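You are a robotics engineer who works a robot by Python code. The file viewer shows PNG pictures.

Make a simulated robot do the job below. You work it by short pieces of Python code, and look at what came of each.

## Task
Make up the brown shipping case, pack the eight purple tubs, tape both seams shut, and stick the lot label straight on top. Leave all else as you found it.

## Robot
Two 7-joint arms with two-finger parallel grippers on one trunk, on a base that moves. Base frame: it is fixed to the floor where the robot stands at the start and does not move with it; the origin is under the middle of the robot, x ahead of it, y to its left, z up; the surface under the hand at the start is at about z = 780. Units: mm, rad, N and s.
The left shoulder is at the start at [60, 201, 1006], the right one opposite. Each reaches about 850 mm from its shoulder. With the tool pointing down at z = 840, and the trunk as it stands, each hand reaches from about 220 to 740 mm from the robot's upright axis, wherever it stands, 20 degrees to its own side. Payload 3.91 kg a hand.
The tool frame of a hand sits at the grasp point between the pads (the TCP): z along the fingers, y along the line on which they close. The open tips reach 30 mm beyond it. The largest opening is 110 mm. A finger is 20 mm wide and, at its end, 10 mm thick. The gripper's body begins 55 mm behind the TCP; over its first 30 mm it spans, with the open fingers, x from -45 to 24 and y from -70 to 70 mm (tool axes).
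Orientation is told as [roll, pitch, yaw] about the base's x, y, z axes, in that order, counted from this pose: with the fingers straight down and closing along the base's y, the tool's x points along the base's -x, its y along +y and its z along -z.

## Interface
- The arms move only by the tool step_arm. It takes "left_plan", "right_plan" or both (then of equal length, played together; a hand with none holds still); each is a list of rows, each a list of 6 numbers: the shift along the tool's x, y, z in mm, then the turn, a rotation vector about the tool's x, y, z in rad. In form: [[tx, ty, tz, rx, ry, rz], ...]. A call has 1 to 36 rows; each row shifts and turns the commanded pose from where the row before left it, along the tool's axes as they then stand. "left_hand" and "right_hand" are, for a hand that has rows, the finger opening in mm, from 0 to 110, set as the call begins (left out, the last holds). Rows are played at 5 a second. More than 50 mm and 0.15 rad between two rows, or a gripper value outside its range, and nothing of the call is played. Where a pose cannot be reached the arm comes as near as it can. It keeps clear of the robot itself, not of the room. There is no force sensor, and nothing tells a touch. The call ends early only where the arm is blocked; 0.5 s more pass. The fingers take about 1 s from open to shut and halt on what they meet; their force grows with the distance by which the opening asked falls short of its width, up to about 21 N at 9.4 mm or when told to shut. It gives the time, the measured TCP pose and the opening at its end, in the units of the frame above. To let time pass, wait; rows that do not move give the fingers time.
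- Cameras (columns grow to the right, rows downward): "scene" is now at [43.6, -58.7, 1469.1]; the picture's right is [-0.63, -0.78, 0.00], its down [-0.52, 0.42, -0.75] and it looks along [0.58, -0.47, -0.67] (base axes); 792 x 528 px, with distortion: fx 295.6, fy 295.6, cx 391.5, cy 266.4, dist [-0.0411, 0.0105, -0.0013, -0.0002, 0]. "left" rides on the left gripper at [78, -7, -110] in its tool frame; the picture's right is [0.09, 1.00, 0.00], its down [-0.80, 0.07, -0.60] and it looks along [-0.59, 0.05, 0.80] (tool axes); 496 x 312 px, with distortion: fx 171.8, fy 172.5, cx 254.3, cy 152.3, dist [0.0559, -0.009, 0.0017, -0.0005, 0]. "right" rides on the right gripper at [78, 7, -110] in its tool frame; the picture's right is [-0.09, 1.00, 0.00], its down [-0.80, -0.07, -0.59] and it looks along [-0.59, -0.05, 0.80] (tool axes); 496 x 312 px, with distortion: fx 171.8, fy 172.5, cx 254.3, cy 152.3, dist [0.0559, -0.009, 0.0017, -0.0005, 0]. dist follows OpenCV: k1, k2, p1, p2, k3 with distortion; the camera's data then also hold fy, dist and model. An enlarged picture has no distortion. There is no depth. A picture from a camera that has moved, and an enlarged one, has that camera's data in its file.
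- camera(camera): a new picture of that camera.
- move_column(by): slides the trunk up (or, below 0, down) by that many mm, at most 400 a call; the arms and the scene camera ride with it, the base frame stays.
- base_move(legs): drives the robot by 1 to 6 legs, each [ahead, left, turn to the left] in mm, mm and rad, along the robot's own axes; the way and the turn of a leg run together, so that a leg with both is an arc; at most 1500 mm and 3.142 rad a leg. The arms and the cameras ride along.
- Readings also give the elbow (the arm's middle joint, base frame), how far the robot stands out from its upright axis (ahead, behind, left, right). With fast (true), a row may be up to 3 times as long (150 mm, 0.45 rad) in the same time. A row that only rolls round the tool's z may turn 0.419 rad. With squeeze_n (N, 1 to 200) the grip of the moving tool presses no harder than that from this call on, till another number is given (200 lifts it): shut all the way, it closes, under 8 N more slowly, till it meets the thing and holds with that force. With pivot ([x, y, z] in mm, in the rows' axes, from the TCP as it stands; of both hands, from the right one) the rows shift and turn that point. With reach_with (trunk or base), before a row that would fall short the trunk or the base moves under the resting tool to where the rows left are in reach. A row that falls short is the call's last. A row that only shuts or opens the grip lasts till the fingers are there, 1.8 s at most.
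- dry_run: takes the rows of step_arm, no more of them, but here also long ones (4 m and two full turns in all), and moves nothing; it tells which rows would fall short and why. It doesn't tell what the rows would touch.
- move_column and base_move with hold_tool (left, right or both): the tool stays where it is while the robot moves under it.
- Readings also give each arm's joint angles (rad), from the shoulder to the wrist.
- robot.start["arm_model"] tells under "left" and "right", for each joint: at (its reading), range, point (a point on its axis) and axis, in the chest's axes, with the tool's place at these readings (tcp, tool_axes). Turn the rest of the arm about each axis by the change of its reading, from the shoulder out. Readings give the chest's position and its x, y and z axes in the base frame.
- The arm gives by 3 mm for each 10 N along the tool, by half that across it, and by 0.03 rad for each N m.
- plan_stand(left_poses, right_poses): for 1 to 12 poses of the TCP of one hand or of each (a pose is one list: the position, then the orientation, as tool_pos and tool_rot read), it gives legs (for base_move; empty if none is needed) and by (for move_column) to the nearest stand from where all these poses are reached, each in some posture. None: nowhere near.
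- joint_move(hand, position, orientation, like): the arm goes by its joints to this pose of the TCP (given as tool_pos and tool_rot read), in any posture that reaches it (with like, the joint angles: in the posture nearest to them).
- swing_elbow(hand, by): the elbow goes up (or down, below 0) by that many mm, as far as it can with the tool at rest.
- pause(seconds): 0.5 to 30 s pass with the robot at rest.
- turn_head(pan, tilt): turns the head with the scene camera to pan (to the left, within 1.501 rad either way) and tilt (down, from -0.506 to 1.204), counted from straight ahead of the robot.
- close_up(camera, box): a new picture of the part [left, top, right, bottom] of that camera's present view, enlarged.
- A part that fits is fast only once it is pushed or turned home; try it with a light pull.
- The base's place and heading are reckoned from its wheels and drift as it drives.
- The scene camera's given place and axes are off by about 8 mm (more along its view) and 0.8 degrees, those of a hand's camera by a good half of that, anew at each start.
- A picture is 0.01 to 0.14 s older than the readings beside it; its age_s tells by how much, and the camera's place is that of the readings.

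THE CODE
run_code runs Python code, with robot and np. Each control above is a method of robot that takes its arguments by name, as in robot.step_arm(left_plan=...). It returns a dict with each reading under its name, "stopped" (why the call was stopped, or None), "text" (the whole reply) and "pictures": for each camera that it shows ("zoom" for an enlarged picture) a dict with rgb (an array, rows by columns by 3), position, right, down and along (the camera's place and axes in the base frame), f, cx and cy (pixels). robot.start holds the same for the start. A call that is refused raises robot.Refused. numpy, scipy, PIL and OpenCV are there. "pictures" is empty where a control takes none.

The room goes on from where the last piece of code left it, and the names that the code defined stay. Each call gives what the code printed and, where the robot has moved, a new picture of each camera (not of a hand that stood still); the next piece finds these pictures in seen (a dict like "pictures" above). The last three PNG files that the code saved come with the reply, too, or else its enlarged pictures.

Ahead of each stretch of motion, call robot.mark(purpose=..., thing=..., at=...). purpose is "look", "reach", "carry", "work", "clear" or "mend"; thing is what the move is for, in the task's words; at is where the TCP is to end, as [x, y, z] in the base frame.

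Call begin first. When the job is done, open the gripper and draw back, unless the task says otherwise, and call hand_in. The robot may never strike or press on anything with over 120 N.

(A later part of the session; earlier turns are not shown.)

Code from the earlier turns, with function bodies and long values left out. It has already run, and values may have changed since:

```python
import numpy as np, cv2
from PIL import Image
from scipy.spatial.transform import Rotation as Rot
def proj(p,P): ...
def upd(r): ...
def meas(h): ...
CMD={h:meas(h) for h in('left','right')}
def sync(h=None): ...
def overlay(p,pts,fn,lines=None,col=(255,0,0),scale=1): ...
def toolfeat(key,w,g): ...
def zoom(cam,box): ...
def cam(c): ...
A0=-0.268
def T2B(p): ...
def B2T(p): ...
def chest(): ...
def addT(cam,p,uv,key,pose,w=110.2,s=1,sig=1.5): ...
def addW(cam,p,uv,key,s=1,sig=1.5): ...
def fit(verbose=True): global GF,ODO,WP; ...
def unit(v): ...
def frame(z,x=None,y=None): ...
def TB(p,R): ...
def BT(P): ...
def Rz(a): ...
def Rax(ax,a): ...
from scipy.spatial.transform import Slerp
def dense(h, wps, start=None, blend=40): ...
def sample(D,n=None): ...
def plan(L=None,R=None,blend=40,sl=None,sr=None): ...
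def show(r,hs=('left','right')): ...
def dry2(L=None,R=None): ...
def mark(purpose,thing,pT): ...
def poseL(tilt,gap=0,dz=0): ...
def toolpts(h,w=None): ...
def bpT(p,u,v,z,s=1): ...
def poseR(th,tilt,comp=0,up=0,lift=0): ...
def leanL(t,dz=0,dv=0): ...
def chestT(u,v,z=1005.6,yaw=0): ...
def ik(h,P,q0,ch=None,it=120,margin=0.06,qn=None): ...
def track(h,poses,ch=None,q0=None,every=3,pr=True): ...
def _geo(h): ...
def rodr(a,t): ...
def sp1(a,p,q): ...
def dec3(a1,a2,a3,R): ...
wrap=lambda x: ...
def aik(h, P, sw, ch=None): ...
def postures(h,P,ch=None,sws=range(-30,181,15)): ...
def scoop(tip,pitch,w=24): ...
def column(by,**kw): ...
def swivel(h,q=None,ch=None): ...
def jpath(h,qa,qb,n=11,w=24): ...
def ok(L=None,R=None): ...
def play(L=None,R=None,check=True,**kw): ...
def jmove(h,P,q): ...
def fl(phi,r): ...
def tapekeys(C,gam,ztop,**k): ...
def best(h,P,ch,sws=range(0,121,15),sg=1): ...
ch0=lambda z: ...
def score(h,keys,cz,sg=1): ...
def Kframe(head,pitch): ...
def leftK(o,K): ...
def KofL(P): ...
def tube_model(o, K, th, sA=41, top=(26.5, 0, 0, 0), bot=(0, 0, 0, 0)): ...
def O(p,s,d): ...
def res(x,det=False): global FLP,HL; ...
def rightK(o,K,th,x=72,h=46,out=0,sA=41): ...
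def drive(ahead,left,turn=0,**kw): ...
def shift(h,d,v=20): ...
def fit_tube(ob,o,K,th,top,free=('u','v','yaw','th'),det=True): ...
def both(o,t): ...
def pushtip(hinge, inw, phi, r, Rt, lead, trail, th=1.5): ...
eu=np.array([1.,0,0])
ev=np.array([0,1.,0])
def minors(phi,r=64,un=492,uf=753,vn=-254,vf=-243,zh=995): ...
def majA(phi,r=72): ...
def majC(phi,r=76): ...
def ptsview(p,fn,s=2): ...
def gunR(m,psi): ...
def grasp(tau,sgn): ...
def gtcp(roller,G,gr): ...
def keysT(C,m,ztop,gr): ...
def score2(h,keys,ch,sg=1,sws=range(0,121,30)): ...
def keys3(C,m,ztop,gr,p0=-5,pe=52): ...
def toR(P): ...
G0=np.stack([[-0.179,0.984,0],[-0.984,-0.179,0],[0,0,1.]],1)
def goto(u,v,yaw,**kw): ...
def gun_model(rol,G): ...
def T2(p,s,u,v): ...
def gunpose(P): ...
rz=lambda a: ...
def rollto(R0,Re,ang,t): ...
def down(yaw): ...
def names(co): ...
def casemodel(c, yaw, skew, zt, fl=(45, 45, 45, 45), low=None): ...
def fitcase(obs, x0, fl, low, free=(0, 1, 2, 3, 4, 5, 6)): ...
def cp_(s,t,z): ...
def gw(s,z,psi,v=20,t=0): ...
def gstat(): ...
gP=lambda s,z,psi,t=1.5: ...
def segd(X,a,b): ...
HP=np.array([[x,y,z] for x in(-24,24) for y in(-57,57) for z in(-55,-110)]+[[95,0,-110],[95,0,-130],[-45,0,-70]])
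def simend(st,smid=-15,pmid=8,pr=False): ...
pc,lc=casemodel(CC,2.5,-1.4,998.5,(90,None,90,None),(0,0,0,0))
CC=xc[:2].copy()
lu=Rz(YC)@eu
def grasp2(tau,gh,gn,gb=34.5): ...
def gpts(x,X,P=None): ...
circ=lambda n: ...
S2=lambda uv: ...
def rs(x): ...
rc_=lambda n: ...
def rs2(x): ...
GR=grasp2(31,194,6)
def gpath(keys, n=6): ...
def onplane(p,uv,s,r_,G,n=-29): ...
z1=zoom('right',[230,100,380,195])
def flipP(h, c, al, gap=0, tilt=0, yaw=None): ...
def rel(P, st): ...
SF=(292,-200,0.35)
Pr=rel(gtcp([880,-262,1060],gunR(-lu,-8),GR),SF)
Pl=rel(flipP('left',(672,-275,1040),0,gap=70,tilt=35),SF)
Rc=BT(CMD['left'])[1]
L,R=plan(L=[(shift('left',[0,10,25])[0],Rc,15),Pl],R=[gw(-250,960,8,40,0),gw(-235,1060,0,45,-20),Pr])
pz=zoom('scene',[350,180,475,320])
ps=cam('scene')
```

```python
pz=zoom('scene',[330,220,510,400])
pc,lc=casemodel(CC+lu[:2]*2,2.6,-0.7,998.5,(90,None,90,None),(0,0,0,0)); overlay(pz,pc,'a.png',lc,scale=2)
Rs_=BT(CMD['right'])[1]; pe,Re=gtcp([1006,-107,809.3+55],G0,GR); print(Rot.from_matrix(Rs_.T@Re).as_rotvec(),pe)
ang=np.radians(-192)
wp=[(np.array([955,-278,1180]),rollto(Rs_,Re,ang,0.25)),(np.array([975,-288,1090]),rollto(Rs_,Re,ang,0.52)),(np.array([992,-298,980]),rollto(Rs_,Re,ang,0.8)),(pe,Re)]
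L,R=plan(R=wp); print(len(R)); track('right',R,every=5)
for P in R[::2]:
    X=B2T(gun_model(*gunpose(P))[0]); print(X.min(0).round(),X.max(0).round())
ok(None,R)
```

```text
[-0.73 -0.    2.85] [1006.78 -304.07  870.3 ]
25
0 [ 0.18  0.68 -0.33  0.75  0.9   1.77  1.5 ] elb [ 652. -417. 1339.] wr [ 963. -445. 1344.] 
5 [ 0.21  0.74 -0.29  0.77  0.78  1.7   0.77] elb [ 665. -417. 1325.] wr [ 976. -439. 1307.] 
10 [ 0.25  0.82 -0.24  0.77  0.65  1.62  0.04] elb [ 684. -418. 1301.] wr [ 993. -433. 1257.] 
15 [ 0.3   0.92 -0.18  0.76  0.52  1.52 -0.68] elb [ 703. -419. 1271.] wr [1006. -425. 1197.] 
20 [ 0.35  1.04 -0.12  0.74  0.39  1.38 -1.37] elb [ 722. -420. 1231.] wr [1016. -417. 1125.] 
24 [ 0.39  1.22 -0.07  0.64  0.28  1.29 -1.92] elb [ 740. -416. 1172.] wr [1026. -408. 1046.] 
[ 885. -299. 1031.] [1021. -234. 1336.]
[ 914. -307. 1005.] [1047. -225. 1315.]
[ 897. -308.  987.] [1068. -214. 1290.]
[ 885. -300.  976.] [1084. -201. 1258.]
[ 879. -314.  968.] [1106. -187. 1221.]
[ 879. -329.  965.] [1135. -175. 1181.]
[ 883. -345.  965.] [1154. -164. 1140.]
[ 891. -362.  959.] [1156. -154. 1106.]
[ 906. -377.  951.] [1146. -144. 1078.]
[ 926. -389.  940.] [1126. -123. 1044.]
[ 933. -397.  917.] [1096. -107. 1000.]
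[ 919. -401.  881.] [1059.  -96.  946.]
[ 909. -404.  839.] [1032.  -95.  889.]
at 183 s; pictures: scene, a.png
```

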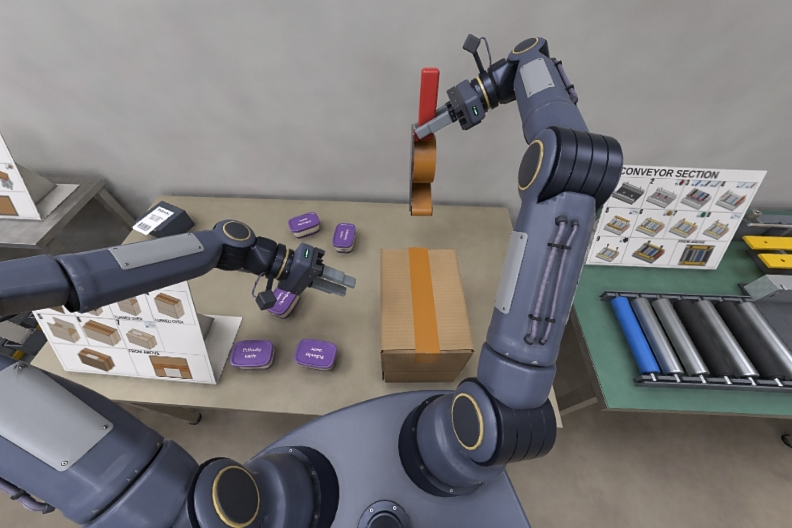

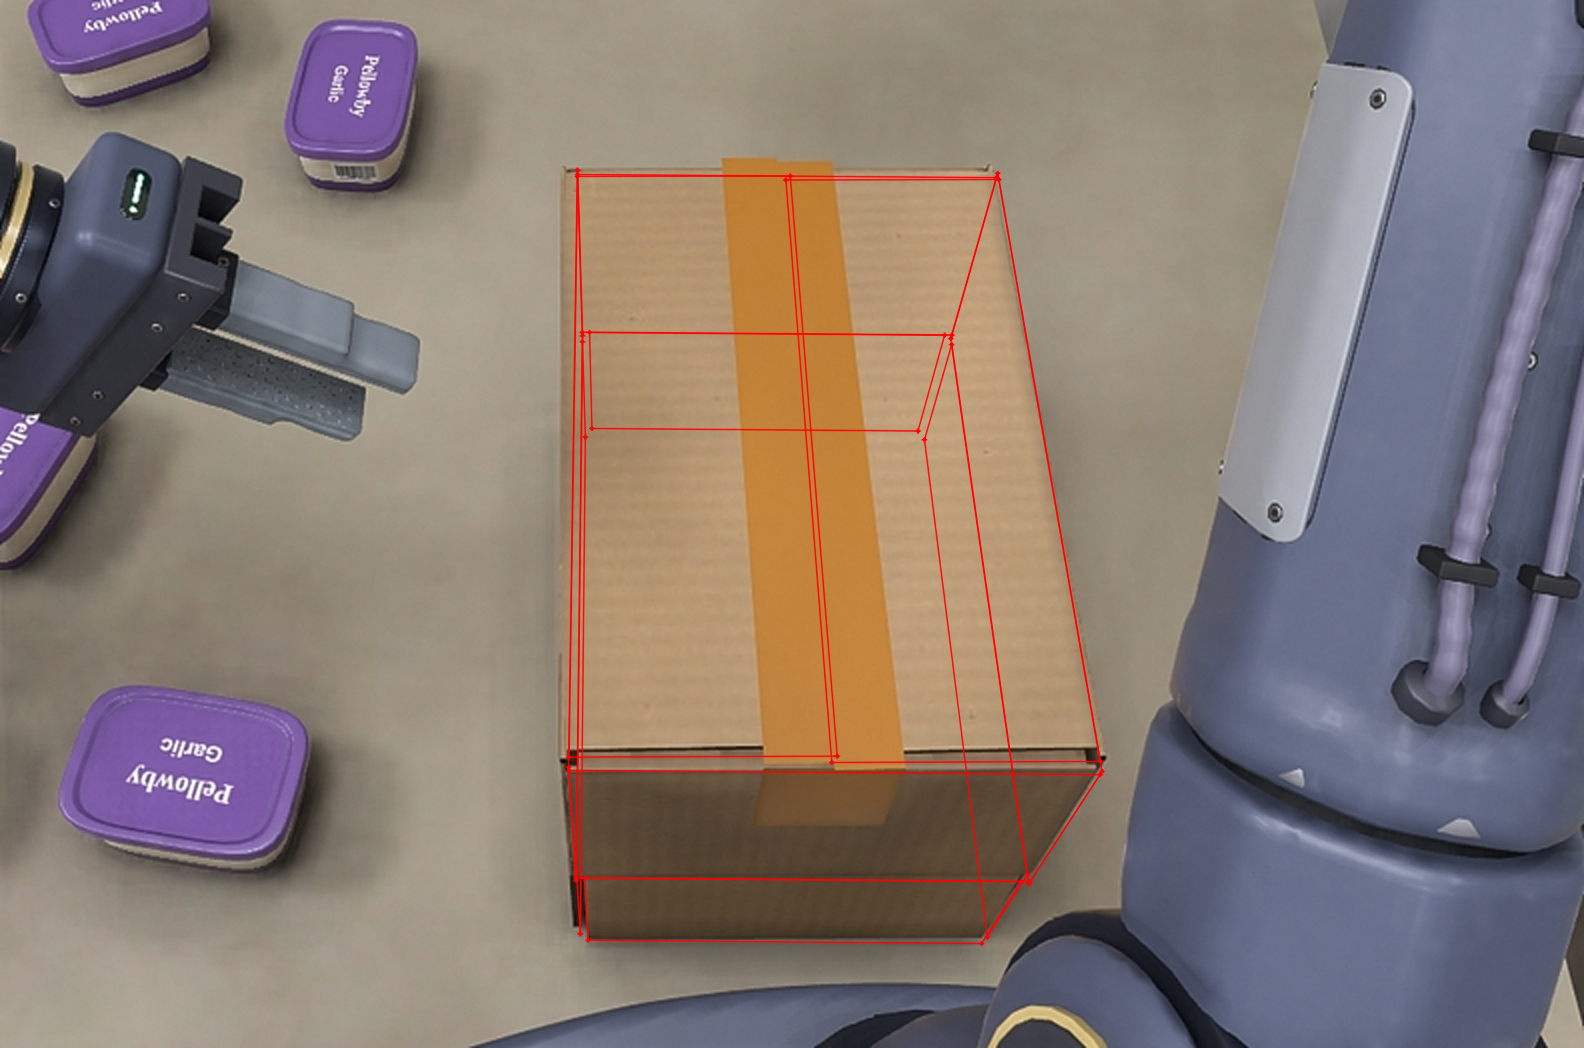

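```python
CC=np.array([675.,-273.]); YC=np.radians(3.2); lu=Rz(YC)@eu; lv=Rz(YC)@ev
L,R=plan(L=[flipP('left',cp_(0,0,905),0,gap=30,tilt=0)],R=wp); track('left',L,every=12)
mark('carry','tape gun',pe)
play(L,R)
z1=zoom('right',[300,0,496,200]); pz=zoom('scene',[330,190,480,290]); pr2=cam('right')
Image.fromarray(z1['rgb']).resize((992,624),Image.BICUBIC).save('r.png')
pts,ln=gun_model(*gunpose(meas('right'))); overlay(pz,pts,'a.png',ln,scale=2);
```

```text
0 [ 0.3   0.72  0.68  1.87  0.31  0.81 -0.21] elb [ 426.  220. 1323.] wr [ 654.   76. 1165.] 
12 [ 0.48  1.09  0.74  1.85  0.37  0.73 -0.52] elb [ 464.  272. 1203.] wr [ 654.   88. 1037.] 
24 [ 0.61  1.49  0.72  1.68  0.35  0.84 -0.75] elb [ 473.  280. 1064.] wr [655.  83. 905.] 
left T [ 665.6 -121.1  903.5] z [ 0.06 -1.   -0.01] x [-1.   -0.06  0.  ] w 30.3 | err [-0.9  0.7 -1.5] [0.007, 0.001, 0.002] 
   q [0.609, 1.48, 0.726, 1.696, 0.351, 0.831, -0.752] elb [ 471.  284. 1063.]
right T [1009.8 -307.1  867. ] z [-0.08  0.5  -0.86] x [ 0.15 -0.85 -0.51] w 21.7 | err [ 3.  -3.  -3.3] [-0.003, -0.013, -0.008] 
   q [0.391, 1.211, -0.072, 0.648, 0.283, 1.276, -1.918] elb [ 740. -418. 1174.]
t 188.2 stopped None chest [ 289.84 -200.51 1101.4 ]
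at 188 s; pictures: scene, right, left, r.png, a.png
```

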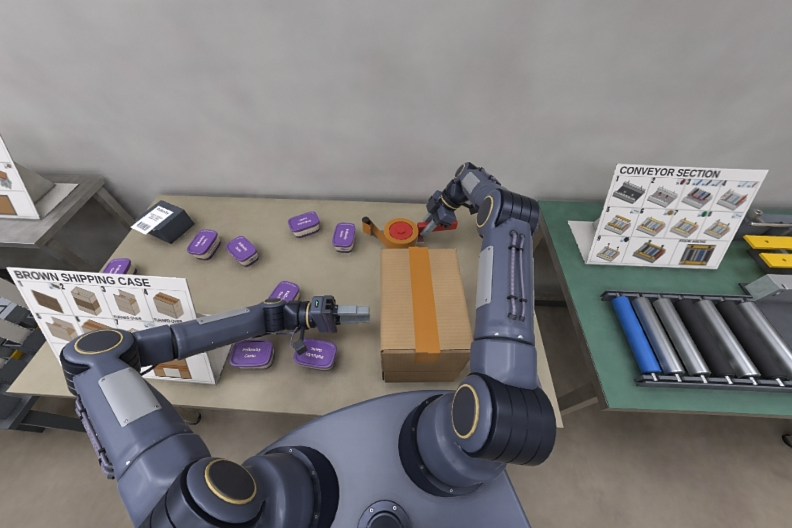

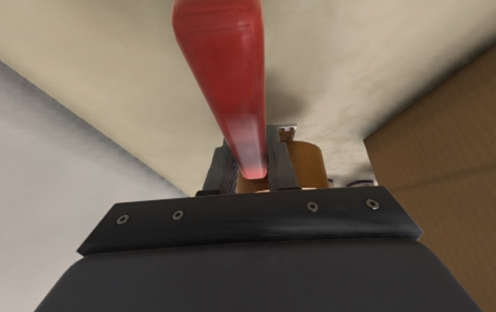

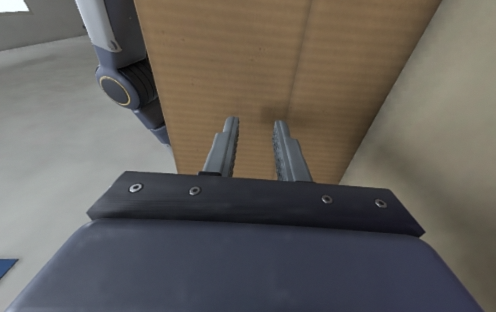

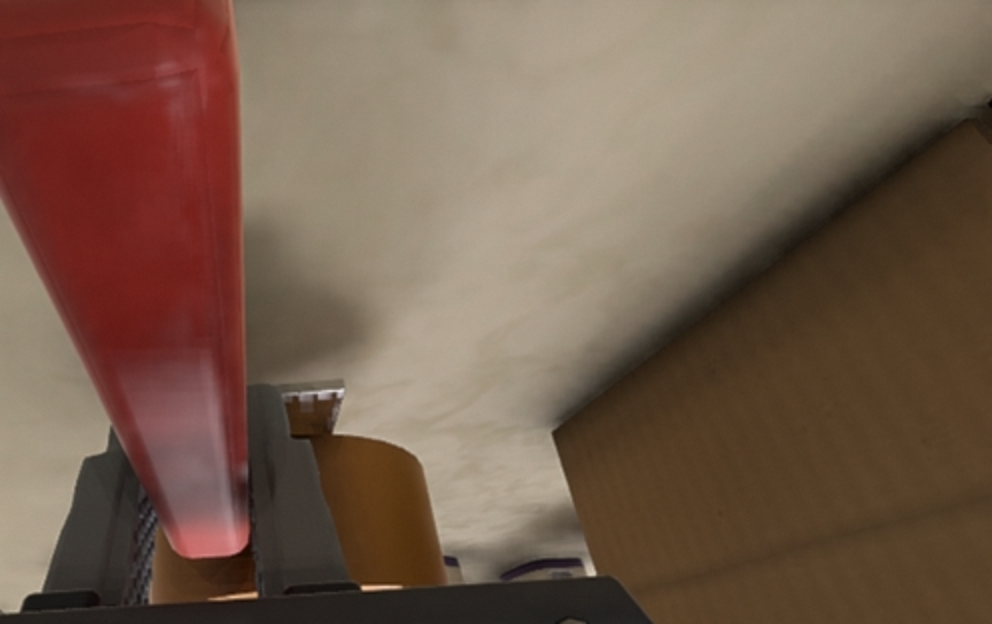

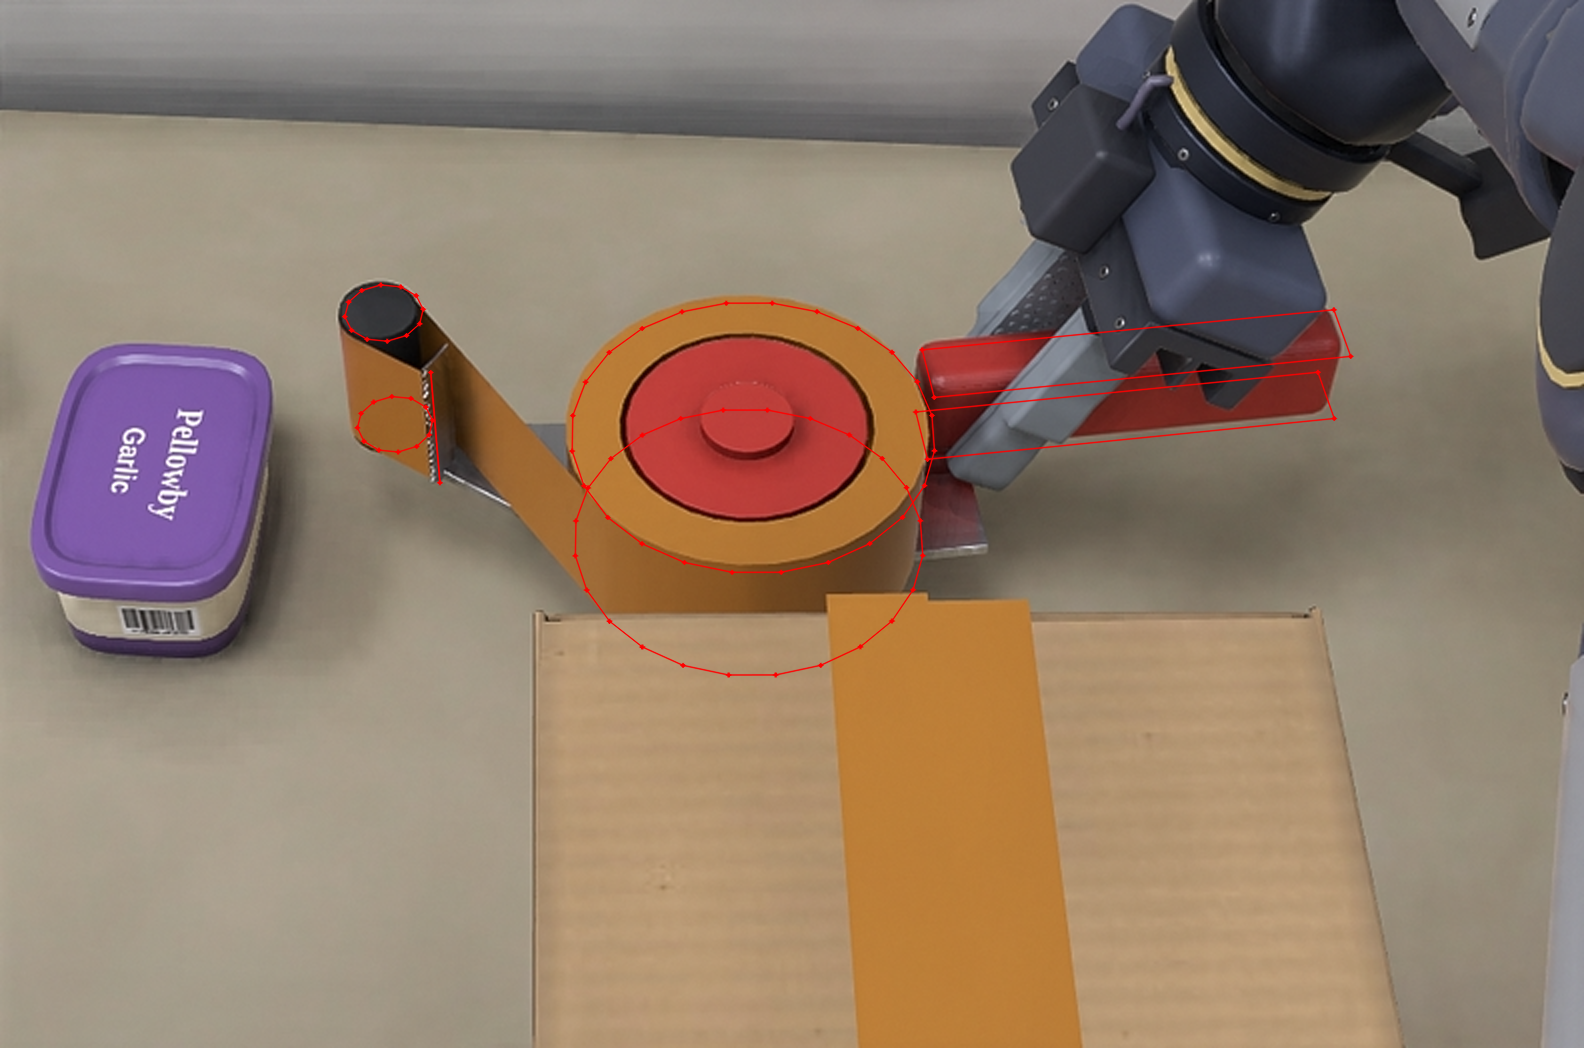

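```python
z1=zoom('right',[340,150,496,312])
X=np.array([T2B(cp_(132,t,z)) for t,z in[(24,999),(-24,999),(-24,942),(24,942)]]); print(proj(pr2,X))
im=np.clip(z1['rgb'].astype(float)*1.8,0,255).astype('u1'); q_=dict(z1); q_['rgb']=im; overlay(q_,X,'r.png',[(0,1),(1,2),(2,3),(3,0)],scale=2);
```

```text
[[493.99 334.27]
 [584.94 370.18]
 [531.11 263.89]
 [457.56 254.46]]
at 188 s; pictures: r.png
```

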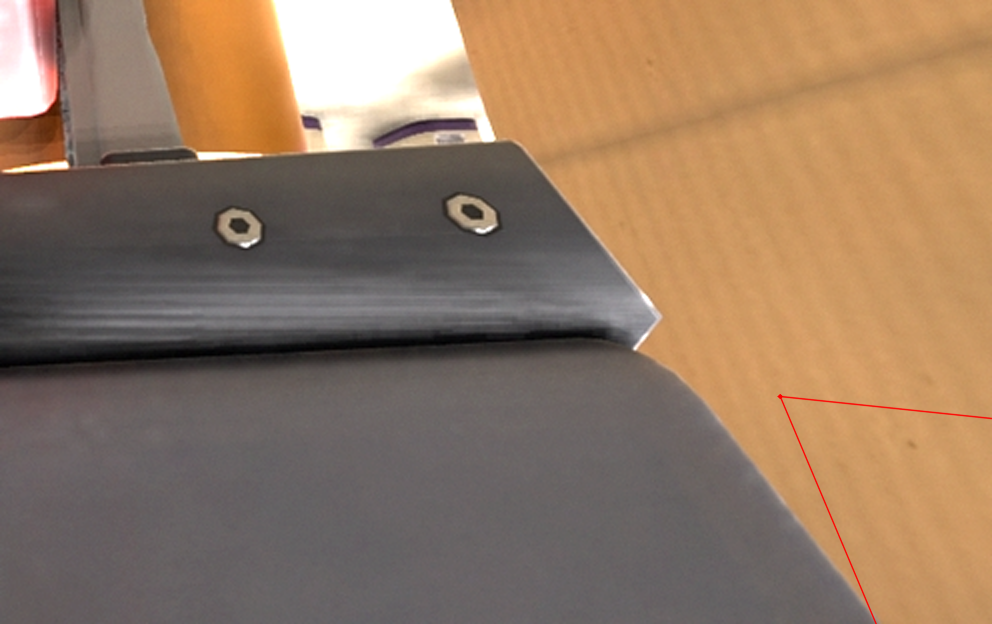

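```python
GR=grasp2(30.5,194,6)
L,R=plan(R=[shift('right',[-1,1,-42],16),shift('right',[-2,2,-53],5)],blend=1)
mark('carry','tape gun',BT(R[-1])[0])
play(R=R); print(gunpose(meas('right'))[0])
pz=zoom('scene',[330,190,480,290]); pts,ln=gun_model(*gunpose(meas('right'))); overlay(pz,pts,'a.png',ln,scale=2);
```

```text
right T [1007.8 -305.4  815.7] z [-0.09  0.51 -0.86] x [ 0.15 -0.84 -0.51] w 21.7 | err [ 3.  -3.4 -1.6] [-0.001, -0.003, -0.0] 
   q [0.422, 1.325, -0.063, 0.578, 0.278, 1.248, -1.95] elb [ 743. -418. 1134.]
t 190.5 stopped None chest [ 289.65 -200.56 1101.3 ]
[1007.04 -108.36  811.28]
at 190 s; pictures: scene, right, a.png
```

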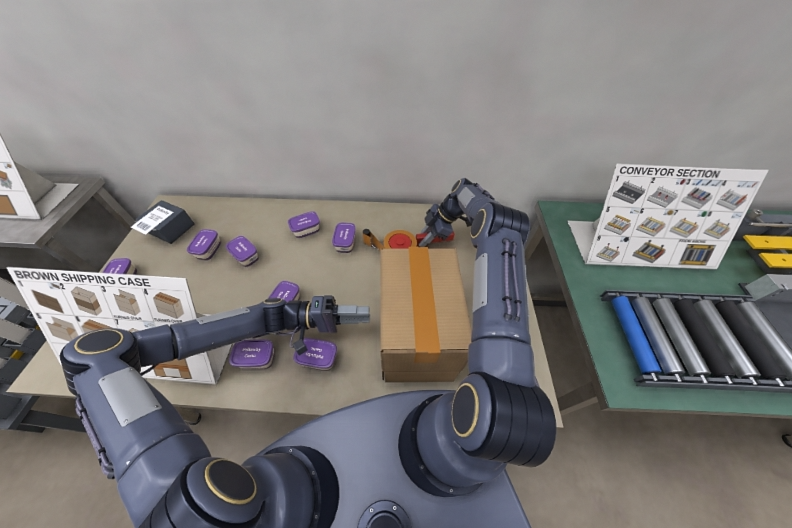

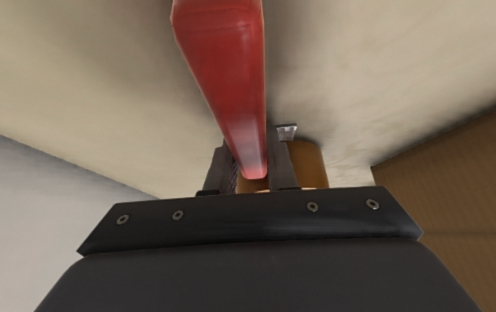

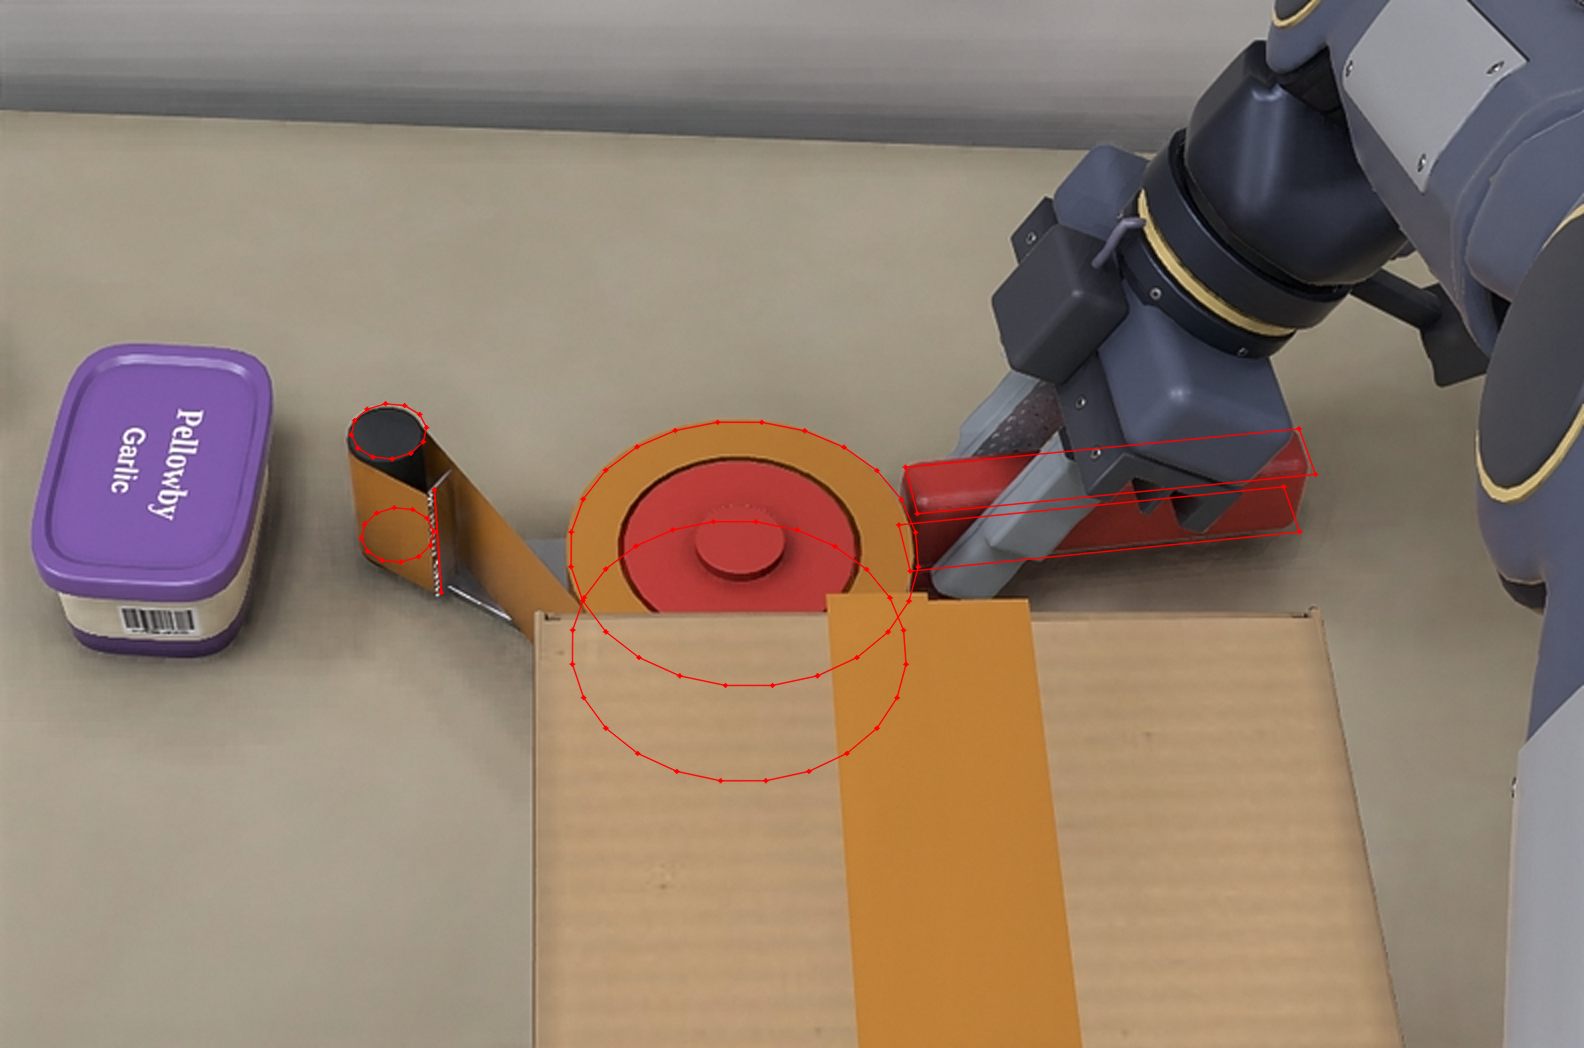

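```python
mark('clear','tape gun',[1008,-340,900])
play(R=[CMD['right']]*2,rw=44,quiet=True)
p_,Rc=BT(CMD['right']); Pe=flipP('right',cp_(0,0,905),0,gap=18); sl_=Slerp([0,1],Rot.from_matrix([Rc,Pe[1]]))
wr=[(p_-Rc[:,2]*55,Rc,22),(np.array([900,-440,915]),sl_(0.45).as_matrix()),(np.array([740,-455,908]),sl_(0.95).as_matrix()),(Pe[0],Pe[1],30)]
L,R=plan(L=[flipP('left',cp_(0,0,905),0,gap=18)],R=wr); track('right',R,every=4)
HPF=np.vstack([HP,[[x,y,30] for x in(-10,10) for y in(-32,32)]])
def casedist(X,c=None,yaw=None,top=999,hl=132,hw=92):
    c=CC if c is None else c; Q=Rz(YC if yaw is None else yaw); Y=(np.atleast_2d(X)-np.r_[c,0])@Q
    return np.linalg.norm(np.maximum(np.c_[abs(Y[:,0])-hl,abs(Y[:,1])-hw,Y[:,2]-top],0),axis=1).min()
print([round(casedist(B2T(P[0]+HPF@P[1].T))) for P in R])
mark('reach','the case',Pe[0]); play(L,R); 
pl=cam('left'); pr2=cam('right'); pc,lc=casemodel(CC,np.degrees(YC),-0.7,998.5,(90,None,90,None),(0,0,0,0))
overlay(pl,pc,'l.png',lc,scale=2); overlay(pr2,pc,'r.png',lc,scale=2);
```

```text
0 [ 0.43  1.29 -0.06  0.59  0.28  1.28 -1.95] elb [ 744. -419. 1145.] wr [1026. -417. 1011.] 
4 [ 0.55  1.18 -0.05  0.64  0.36  1.54 -1.79] elb [ 729. -467. 1167.] wr [1011. -504. 1038.] 
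8 [ 0.75  1.09 -0.03  0.8   0.51  1.78 -1.54] elb [ 702. -526. 1177.] wr [ 956. -606. 1014.] 
12 [ 0.91  1.   -0.05  1.2   0.67  1.78 -1.37] elb [ 669. -568. 1196.] wr [ 849. -644.  953.] 
16 [ 1.03  0.94 -0.1   1.62  0.76  1.71 -1.35] elb [ 642. -593. 1208.] wr [ 721. -634.  909.] 
17 [ 1.04  0.93 -0.11  1.72  0.76  1.65 -1.4 ] elb [ 639. -594. 1211.] wr [ 694. -617.  905.] 
[141, 142, 136, 126, 114, 97, 85, 78, 71, 61, 55, 54, 56, 58, 60, 52, 35, 18]
left T [ 666.9 -135.2  902.9] z [ 0.06 -1.   -0.01] x [-1.   -0.06  0.  ] w 30.3 | err [-0.3 -1.5 -2.1] [0.008, 0.001, 0.002] 
   q [0.586, 1.503, 0.73, 1.691, 0.356, 0.803, -0.756] elb [ 475.  277. 1062.]
right T [ 684.8 -413.6  899.2] z [-0.05  1.    0.  ] x [-1.   -0.05 -0.01] w 43.9 | err [ 2.  -1.4 -5.8] [0.001, -0.006, -0.003] 
   q [1.042, 0.951, -0.11, 1.707, 0.761, 1.649, -1.407] elb [ 639. -600. 1206.]
t 195.5 stopped None chest [ 288.63 -201.77 1103.8 ]
at 195 s; pictures: scene, right, left, l.png, r.png
```

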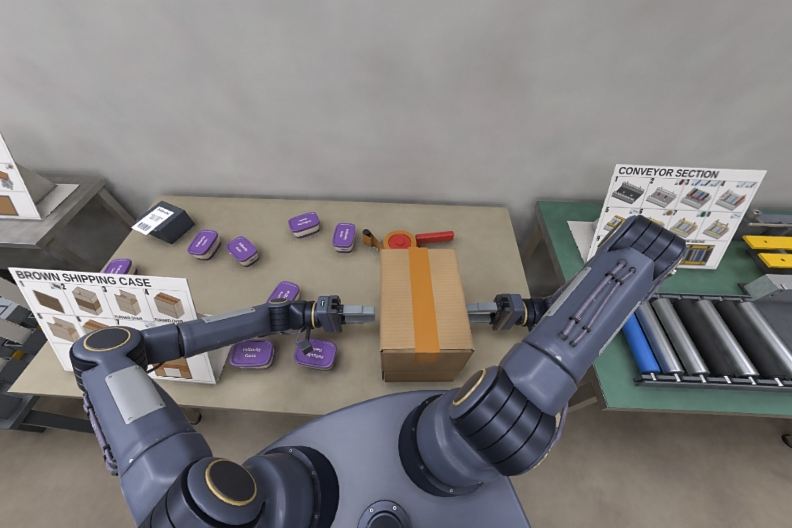

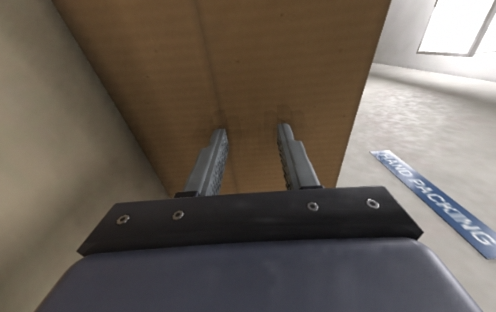

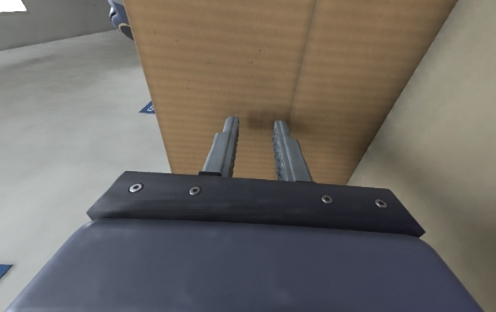

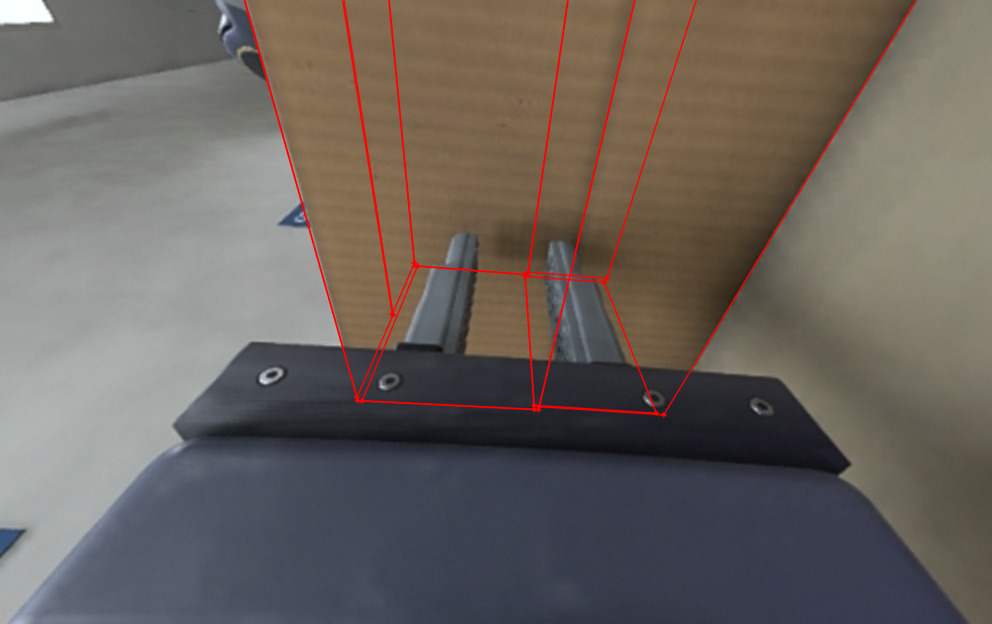

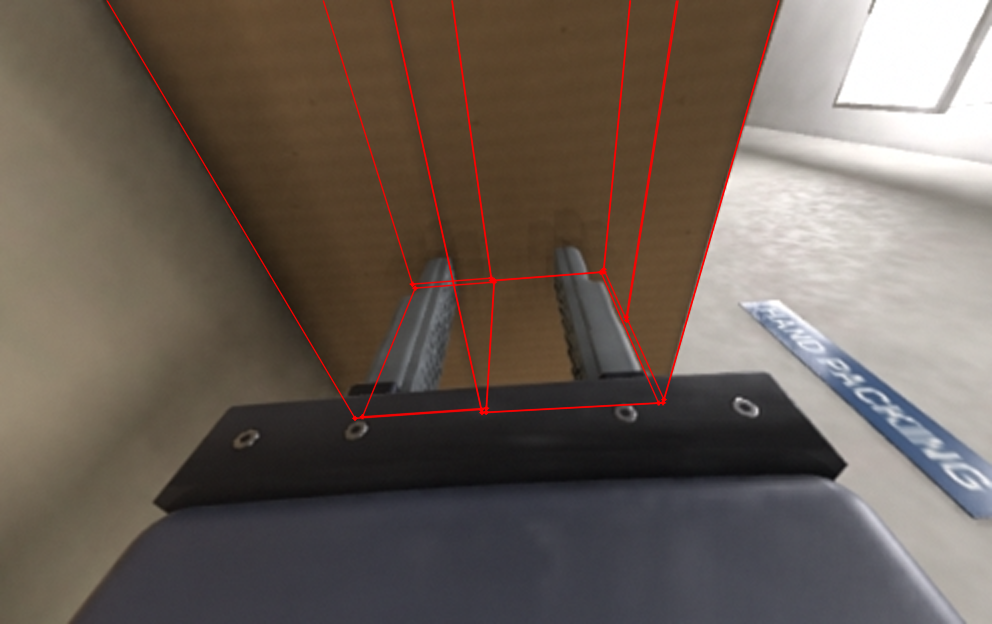

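```python
sync('left'); sync('right')
L,R=plan(L=[(*flipP('left',cp_(0,0,905),0,gap=2),9),(*flipP('left',cp_(0,0,905),0,gap=-4),3)],R=[(*flipP('right',cp_(0,0,905),0,gap=2),9),(*flipP('right',cp_(0,0,905),0,gap=-4),3)],blend=1)
mark('reach','the case',BT(R[-1])[0]); play(L,R,rw=30)
print('gap between tips',(BT(meas('left'))[0]-BT(meas('right'))[0])@lv-60)
```

```text
left T [ 668.6 -149.9  903.9] z [ 0.06 -1.   -0.  ] x [-1.   -0.06  0.  ] w 30.3 | err [ 0.1  5.8 -1.1] [0.001, 0.001, 0.0] 
   q [0.562, 1.525, 0.742, 1.688, 0.365, 0.78, -0.757] elb [ 486.  268. 1057.]
right T [ 680.6 -396.1  904.7] z [-0.05  1.   -0.  ] x [-1.   -0.05 -0.  ] w 30.1 | err [-1.  -5.8 -0.3] [-0.002, -0.005, -0.003] 
   q [1.019, 0.927, -0.098, 1.772, 0.778, 1.604, -1.417] elb [ 640. -592. 1216.]
t 196.7 stopped None chest [ 288.34 -201.85 1103.8 ]
gap between tips 186.49199214599028
at 197 s; pictures: scene, right, left
```

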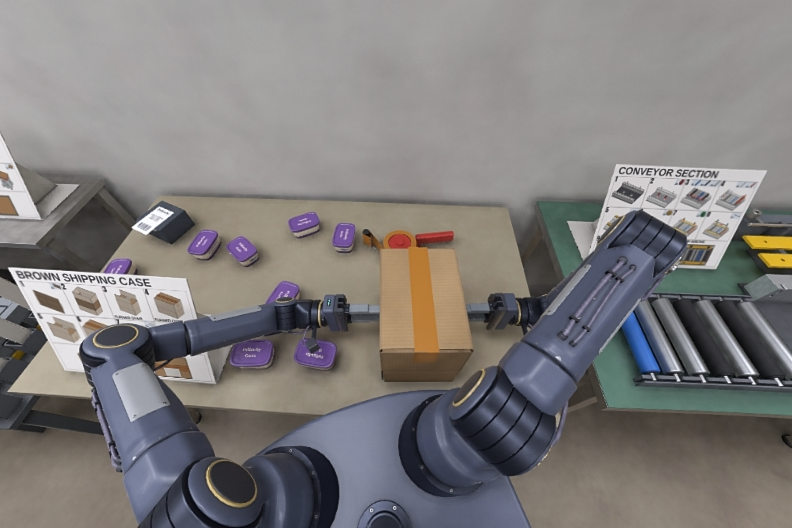

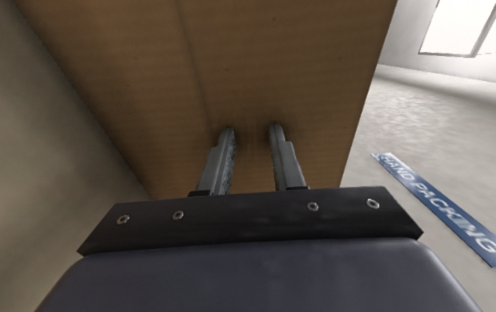

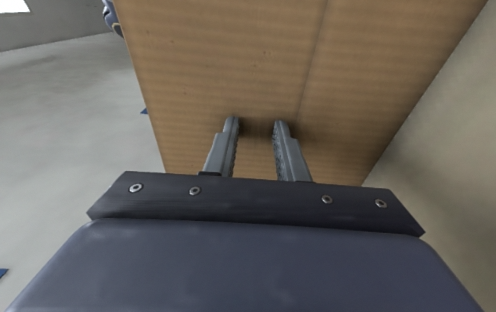

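```python
def fliprows(keys,gap=-2.5):
    # keys: (centre, al, yaw, rows)
    LL,RR=[],[]
    for (c0,a0,y0,_),(c1,a1,y1,n) in zip(keys,keys[1:]):
        for t in np.linspace(0,1,n+1)[1:]:
            c=np.array(c0)*(1-t)+np.array(c1)*t; a=a0+(a1-a0)*t; y=y0+(y1-y0)*t
            LL.append(TB(*flipP('left',c,a,gap,yaw=y))); RR.append(TB(*flipP('right',c,a,gap,yaw=y)))
    return LL,RR
c0=cp_(0,0,905)
keys=[(c0,0,YC,0),(c0+[3,0,14],0,YC,2),(c0+[20,4,52],10,YC,2),(c0+[34,10,74],27,YC,2),(np.array([712,-248,982]),180,YC,19)]
L,R=fliprows(keys); track('left',L,every=6); track('right',R,every=6)
mark('work','turning the case over',BT(R[-1])[0]); play(L,R)
```

```text
0 [ 0.55  1.52  0.75  1.7   0.37  0.76 -0.75] elb [ 488.  267. 1059.] wr [658.  50. 912.] 
6 [ 0.41  1.31  0.7   1.67  0.62  0.87 -0.14] elb [ 506.  252. 1142.] wr [691.  61. 979.] 
12 [0.3  1.22 0.53 1.66 0.82 0.98 0.57] elb [ 518.  230. 1180.] wr [692.  66. 980.] 
18 [0.19 1.17 0.38 1.66 0.96 1.09 1.33] elb [ 528.  207. 1208.] wr [693.  71. 981.] 
24 [0.1  1.13 0.24 1.65 1.06 1.18 2.13] elb [ 536.  185. 1227.] wr [694.  75. 982.] 
0 [ 1.01  0.92 -0.09  1.78  0.79  1.6  -1.4 ] elb [ 642. -589. 1219.] wr [ 695. -596.  912.] 
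6 [ 0.84  0.75 -0.18  1.81  0.9   1.7  -0.68] elb [ 639. -551. 1276.] wr [ 727. -586.  979.] 
12 [ 0.72  0.77 -0.32  1.82  0.96  1.76  0.12] elb [ 654. -528. 1279.] wr [ 728. -581.  980.] 
18 [ 0.61  0.8  -0.46  1.83  1.01  1.82  0.92] elb [ 668. -503. 1278.] wr [ 729. -576.  981.] 
24 [ 0.51  0.83 -0.59  1.83  1.07  1.88  1.72] elb [ 682. -478. 1276.] wr [ 730. -571.  982.] 
left T [ 707.1 -124.1  980.9] z [ 0.05 -1.    0.01] x [1.   0.05 0.01] w 30.5 | err [ 1.7  5.1 -1.1] [-0.005, -0.007, -0.006] 
   q [0.11, 1.131, 0.234, 1.648, 1.052, 1.203, 2.121] elb [ 537.  191. 1228.]
right T [ 718.1 -370.8  983.8] z [-0.04  1.   -0.01] x [1.   0.04 0.  ] w 30.6 | err [-0.5 -4.   1.8] [-0.006, -0.001, -0.013] 
   q [0.651, 0.766, -0.403, 1.847, 1.0, 1.777, 1.773] elb [ 661. -513. 1283.]
t 202.2 stopped None chest [ 288.85 -201.82 1103.8 ]
at 202 s; pictures: scene, right, left
```

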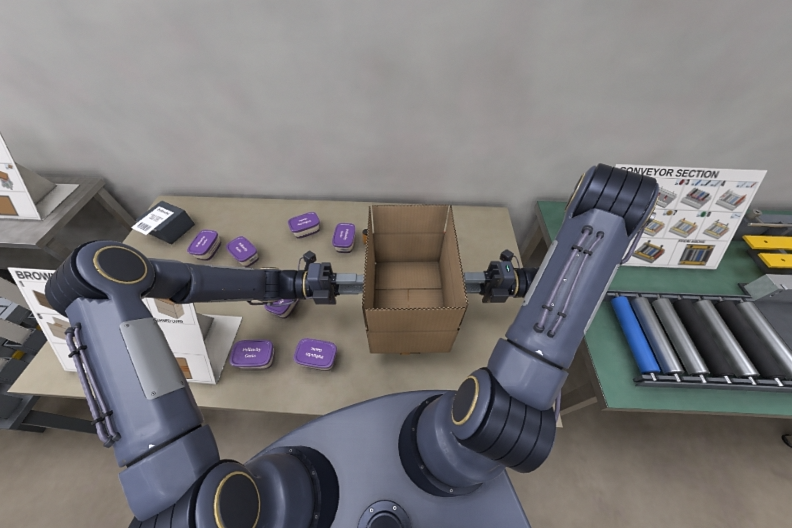

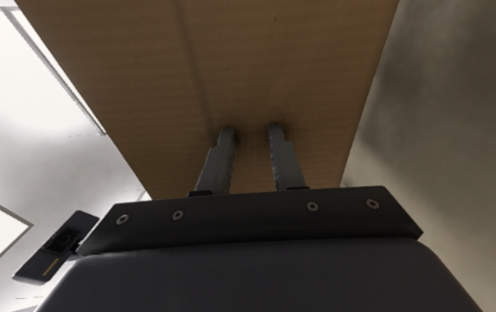

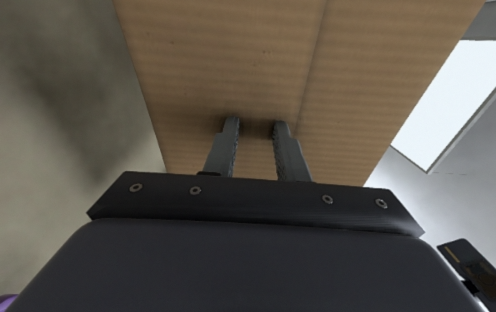

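```python
za=zoom('scene',[220,320,350,385]); zb=zoom('scene',[175,200,365,280]); ps=cam('scene')
Image.fromarray(za['rgb']).resize((1584,1048),Image.BICUBIC).save('a.png'); Image.fromarray(zb['rgb']).resize((1584,1048),Image.BICUBIC).save('b.png')
print(za['rgb'].shape, B2T(np.array(za['position'])))
```

```text
(524, 792, 3) [ 336.73 -216.92 1559.27]
at 202 s; pictures: a.png, b.png
```

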